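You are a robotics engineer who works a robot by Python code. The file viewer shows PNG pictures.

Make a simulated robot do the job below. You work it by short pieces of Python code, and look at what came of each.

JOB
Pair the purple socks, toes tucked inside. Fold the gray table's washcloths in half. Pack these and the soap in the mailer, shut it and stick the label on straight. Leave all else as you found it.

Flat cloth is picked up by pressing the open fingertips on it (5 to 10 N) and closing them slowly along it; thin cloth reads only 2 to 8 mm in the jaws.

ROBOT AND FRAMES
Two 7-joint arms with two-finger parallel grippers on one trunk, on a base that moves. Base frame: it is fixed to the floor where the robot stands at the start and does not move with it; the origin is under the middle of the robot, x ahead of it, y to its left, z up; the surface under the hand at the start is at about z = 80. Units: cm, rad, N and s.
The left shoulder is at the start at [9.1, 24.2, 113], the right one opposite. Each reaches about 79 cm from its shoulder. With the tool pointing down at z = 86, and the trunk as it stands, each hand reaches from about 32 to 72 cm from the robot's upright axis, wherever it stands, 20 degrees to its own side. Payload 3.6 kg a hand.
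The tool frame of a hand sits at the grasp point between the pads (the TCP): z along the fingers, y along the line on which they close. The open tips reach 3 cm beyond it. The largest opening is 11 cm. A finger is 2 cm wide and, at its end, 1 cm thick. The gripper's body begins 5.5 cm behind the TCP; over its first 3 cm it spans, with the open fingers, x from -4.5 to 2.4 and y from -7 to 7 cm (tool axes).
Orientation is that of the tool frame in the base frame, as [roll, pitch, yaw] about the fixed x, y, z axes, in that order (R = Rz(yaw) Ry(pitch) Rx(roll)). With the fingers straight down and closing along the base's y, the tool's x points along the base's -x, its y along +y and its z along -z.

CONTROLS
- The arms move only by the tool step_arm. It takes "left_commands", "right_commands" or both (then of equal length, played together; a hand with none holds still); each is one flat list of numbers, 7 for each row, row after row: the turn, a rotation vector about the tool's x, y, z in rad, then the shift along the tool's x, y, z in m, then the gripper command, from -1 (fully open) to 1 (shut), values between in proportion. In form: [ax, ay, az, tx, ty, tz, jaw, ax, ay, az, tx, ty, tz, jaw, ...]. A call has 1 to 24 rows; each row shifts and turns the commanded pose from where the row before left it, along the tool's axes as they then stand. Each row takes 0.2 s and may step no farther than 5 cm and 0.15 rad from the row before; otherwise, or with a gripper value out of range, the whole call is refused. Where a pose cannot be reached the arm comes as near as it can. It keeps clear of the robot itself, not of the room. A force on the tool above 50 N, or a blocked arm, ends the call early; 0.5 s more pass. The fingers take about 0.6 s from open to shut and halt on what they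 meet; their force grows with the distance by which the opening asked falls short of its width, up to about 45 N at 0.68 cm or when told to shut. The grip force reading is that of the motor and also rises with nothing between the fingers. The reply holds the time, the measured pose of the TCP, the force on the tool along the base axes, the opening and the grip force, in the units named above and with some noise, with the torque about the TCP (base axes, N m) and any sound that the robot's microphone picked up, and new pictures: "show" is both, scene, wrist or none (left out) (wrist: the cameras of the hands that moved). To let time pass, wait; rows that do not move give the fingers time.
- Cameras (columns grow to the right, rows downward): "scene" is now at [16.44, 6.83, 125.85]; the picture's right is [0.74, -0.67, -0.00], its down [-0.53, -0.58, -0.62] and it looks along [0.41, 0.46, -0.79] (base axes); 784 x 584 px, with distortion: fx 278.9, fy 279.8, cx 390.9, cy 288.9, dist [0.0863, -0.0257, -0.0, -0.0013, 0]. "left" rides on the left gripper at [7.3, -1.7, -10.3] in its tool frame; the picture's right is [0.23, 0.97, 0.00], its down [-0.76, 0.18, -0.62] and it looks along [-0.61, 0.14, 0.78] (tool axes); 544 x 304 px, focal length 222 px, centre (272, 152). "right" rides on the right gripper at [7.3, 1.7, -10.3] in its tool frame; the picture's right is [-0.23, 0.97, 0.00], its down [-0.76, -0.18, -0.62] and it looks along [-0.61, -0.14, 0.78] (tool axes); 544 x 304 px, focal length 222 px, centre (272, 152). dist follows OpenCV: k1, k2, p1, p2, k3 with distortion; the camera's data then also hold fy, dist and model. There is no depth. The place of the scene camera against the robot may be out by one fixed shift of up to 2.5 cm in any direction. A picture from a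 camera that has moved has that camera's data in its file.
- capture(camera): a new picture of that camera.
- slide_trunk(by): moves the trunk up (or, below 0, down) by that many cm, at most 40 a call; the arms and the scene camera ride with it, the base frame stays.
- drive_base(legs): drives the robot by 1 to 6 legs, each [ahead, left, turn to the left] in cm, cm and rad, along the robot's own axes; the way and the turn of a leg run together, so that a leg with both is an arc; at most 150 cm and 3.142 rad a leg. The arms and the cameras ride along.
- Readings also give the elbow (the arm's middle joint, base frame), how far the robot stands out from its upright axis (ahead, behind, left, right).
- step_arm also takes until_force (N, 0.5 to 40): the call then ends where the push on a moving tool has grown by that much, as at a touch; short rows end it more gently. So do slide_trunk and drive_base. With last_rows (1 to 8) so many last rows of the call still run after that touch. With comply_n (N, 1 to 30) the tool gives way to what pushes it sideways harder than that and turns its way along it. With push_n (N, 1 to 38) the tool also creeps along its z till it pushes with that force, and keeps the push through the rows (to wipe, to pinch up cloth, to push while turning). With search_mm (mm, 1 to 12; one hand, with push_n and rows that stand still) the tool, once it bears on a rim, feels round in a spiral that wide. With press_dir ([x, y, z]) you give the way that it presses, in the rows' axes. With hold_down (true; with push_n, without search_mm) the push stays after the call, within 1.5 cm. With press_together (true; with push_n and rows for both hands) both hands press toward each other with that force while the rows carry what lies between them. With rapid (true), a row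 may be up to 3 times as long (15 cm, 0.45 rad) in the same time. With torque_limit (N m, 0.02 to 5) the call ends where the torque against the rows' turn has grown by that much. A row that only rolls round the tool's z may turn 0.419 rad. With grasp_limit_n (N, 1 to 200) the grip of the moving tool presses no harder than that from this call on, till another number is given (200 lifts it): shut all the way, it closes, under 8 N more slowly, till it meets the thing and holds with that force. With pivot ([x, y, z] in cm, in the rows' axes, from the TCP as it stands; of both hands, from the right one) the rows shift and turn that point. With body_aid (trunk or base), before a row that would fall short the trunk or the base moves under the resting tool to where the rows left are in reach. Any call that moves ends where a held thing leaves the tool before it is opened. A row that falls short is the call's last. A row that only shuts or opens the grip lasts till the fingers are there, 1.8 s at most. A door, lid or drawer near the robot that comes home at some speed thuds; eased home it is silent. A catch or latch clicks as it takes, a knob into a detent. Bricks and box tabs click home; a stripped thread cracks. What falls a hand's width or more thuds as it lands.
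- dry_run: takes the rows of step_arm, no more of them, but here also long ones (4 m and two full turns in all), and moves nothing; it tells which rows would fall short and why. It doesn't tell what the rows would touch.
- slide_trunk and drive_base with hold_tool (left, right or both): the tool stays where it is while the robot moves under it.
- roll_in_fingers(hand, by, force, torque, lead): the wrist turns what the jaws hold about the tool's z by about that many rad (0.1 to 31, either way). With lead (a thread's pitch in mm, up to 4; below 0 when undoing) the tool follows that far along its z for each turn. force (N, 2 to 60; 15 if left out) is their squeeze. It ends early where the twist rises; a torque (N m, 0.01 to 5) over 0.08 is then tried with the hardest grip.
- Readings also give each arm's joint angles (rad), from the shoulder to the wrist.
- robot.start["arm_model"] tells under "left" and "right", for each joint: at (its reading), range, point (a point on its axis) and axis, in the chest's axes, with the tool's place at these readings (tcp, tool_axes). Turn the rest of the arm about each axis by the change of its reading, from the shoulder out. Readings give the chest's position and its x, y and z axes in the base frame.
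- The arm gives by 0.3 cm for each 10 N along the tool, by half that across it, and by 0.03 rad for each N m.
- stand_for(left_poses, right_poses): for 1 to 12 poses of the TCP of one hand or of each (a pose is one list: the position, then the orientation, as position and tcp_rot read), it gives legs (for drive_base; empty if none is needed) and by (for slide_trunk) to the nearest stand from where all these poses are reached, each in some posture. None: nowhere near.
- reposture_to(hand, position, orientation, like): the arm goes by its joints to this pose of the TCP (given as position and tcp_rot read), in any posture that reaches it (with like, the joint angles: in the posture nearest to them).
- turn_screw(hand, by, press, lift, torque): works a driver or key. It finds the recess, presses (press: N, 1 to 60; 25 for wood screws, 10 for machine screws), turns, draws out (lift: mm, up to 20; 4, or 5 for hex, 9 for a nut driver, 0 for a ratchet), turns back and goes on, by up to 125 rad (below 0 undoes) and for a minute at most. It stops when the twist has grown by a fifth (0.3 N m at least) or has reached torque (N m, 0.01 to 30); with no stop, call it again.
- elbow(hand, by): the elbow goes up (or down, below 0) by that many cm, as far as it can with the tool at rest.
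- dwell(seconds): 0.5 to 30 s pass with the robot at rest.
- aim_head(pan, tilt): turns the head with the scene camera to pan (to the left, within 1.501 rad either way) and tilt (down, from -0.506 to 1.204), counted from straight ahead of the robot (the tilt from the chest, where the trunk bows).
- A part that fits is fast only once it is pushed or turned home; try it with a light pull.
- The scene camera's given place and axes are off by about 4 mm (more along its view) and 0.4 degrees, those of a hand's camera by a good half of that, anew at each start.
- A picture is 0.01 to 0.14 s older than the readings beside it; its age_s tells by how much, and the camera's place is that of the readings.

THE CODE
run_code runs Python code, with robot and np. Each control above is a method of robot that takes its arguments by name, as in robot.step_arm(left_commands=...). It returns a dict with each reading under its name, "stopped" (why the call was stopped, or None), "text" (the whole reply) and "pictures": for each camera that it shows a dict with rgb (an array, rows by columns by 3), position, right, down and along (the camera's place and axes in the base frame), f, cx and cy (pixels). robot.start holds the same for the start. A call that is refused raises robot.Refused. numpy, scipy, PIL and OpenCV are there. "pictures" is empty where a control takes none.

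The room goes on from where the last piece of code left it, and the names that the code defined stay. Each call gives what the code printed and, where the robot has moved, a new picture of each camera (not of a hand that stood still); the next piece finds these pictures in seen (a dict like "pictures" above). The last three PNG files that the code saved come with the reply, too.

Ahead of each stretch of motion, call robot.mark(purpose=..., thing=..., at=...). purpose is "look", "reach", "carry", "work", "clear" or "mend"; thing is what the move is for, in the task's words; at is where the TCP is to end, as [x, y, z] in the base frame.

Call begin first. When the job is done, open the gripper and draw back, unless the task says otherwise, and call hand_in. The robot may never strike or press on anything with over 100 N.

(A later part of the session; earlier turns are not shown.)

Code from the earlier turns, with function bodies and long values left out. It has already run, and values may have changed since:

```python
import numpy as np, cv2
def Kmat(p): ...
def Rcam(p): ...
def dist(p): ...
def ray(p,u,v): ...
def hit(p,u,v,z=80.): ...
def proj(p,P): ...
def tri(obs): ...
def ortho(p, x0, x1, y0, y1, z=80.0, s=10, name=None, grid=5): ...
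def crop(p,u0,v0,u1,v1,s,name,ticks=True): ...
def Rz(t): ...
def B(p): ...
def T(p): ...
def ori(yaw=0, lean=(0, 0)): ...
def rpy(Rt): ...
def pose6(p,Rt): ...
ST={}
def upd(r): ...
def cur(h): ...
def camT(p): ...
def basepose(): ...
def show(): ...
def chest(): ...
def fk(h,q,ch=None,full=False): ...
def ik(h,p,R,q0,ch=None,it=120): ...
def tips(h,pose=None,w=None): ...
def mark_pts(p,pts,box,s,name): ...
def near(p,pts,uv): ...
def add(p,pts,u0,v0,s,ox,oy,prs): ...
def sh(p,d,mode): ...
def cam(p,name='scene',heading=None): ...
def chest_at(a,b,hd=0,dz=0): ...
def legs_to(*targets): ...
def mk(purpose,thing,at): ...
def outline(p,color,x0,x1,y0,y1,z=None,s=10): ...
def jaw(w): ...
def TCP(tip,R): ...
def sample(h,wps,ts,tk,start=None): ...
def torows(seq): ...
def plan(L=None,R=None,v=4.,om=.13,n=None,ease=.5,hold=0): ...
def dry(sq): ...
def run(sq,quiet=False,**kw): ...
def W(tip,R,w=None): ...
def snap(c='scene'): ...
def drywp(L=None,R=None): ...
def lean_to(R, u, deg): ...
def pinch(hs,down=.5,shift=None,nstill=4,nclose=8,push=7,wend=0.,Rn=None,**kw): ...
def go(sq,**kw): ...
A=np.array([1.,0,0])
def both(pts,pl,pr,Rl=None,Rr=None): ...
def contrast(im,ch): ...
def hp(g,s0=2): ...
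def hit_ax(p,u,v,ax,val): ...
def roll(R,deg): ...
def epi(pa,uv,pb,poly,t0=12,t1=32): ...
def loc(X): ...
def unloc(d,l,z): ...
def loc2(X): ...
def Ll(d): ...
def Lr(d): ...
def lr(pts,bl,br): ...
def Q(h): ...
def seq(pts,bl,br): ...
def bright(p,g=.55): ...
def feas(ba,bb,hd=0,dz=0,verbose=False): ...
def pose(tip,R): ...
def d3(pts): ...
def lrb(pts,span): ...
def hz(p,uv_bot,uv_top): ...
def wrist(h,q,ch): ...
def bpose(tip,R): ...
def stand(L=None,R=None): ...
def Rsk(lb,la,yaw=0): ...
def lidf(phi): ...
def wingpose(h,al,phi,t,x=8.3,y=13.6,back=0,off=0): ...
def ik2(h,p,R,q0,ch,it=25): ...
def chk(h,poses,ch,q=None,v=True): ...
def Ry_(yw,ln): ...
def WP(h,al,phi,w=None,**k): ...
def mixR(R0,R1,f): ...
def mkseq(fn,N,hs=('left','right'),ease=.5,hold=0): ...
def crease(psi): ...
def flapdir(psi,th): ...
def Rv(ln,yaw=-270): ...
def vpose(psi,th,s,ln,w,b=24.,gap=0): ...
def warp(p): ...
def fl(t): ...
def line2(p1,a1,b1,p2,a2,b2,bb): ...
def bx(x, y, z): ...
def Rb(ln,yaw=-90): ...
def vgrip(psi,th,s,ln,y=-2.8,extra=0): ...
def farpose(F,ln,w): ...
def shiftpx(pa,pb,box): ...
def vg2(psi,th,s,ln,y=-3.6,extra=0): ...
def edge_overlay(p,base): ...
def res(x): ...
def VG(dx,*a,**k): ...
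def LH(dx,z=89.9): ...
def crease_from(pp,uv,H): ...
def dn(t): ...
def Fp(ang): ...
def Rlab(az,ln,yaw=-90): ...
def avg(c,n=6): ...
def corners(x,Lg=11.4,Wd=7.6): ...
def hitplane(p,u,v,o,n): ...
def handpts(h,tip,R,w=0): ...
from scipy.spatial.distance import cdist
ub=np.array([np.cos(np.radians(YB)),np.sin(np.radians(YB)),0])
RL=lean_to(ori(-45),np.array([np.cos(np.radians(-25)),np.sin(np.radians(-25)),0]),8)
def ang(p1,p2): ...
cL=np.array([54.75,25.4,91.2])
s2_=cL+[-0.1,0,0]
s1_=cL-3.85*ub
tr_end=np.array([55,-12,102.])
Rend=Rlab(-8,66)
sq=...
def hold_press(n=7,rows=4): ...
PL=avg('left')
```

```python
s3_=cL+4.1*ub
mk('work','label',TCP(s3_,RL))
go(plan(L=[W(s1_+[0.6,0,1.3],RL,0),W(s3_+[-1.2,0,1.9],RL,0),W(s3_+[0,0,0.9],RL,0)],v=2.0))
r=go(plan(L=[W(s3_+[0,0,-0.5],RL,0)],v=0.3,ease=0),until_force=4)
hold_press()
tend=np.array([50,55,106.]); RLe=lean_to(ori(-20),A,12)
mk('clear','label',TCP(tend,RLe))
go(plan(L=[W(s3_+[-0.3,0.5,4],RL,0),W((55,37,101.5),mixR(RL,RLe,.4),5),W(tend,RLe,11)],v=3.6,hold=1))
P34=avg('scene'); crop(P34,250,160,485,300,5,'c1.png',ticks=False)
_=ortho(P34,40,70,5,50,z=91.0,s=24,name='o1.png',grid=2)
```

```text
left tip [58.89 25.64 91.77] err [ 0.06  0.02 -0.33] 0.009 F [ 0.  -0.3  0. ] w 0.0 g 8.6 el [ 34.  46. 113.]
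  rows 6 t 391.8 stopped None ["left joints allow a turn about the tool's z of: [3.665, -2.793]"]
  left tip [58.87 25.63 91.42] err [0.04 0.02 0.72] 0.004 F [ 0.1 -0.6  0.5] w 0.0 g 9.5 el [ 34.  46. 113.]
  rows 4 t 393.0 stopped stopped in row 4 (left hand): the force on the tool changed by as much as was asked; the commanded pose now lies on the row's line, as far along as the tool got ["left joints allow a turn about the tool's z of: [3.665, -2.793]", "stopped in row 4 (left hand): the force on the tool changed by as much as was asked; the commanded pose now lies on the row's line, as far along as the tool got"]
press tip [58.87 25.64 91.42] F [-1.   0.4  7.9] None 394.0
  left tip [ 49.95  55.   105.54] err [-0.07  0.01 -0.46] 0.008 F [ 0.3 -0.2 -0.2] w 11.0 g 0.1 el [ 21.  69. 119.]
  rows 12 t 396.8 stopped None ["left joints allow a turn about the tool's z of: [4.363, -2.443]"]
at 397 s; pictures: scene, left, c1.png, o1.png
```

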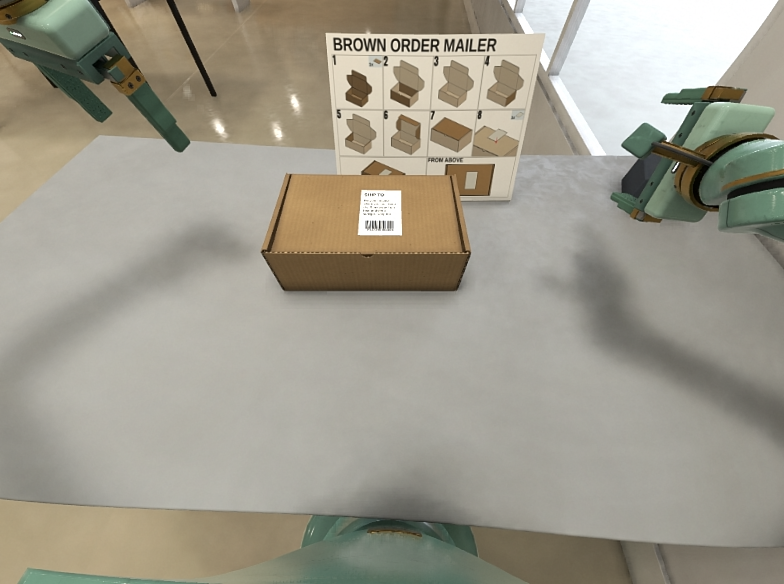

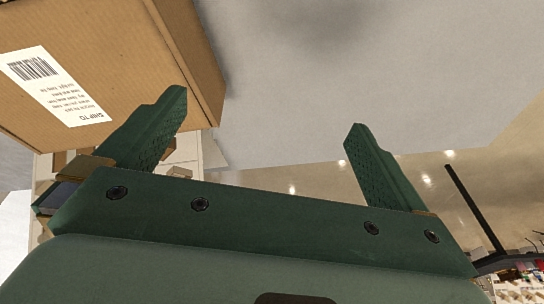

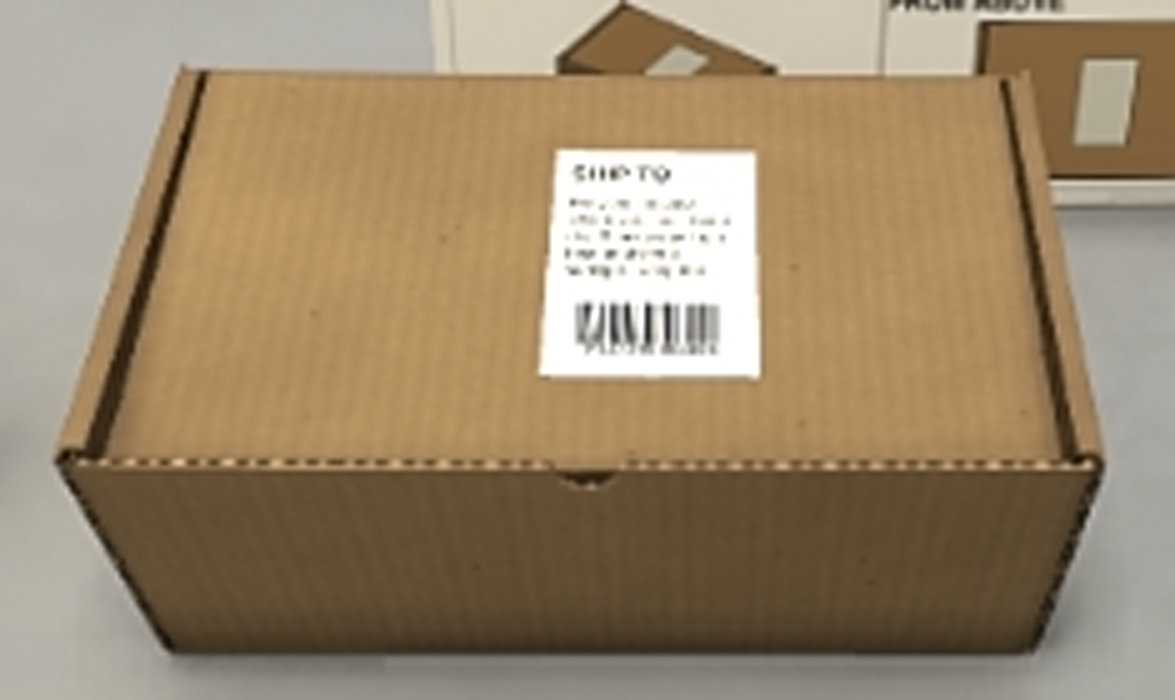

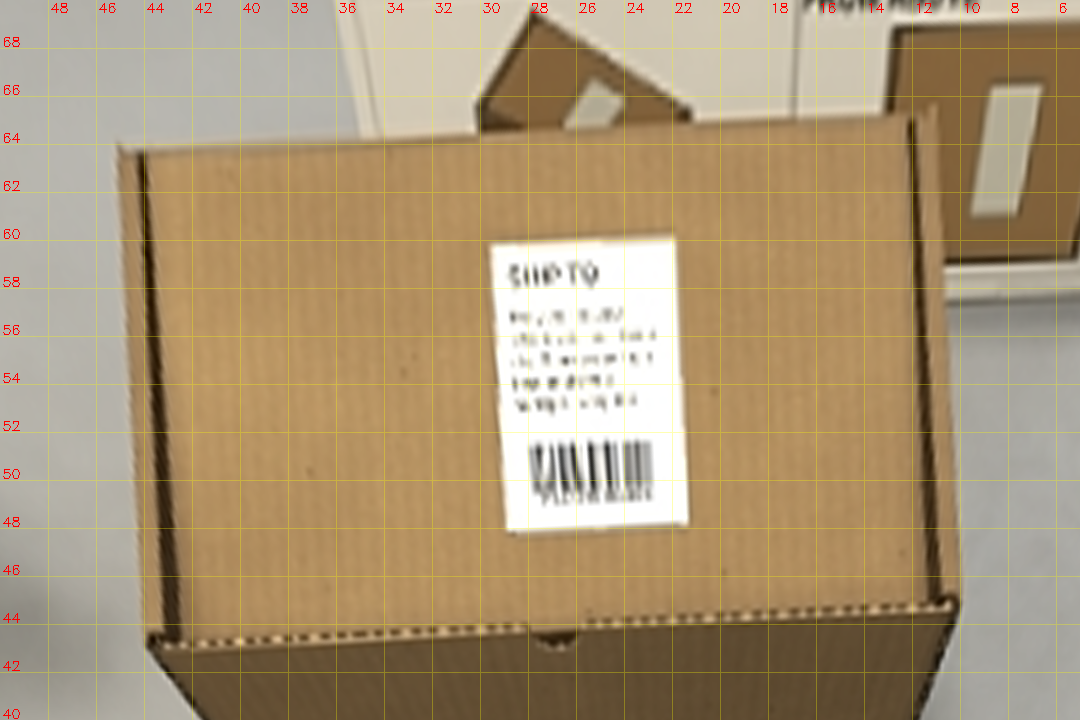

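Request:
hand_in()

```text
Handed in.
```

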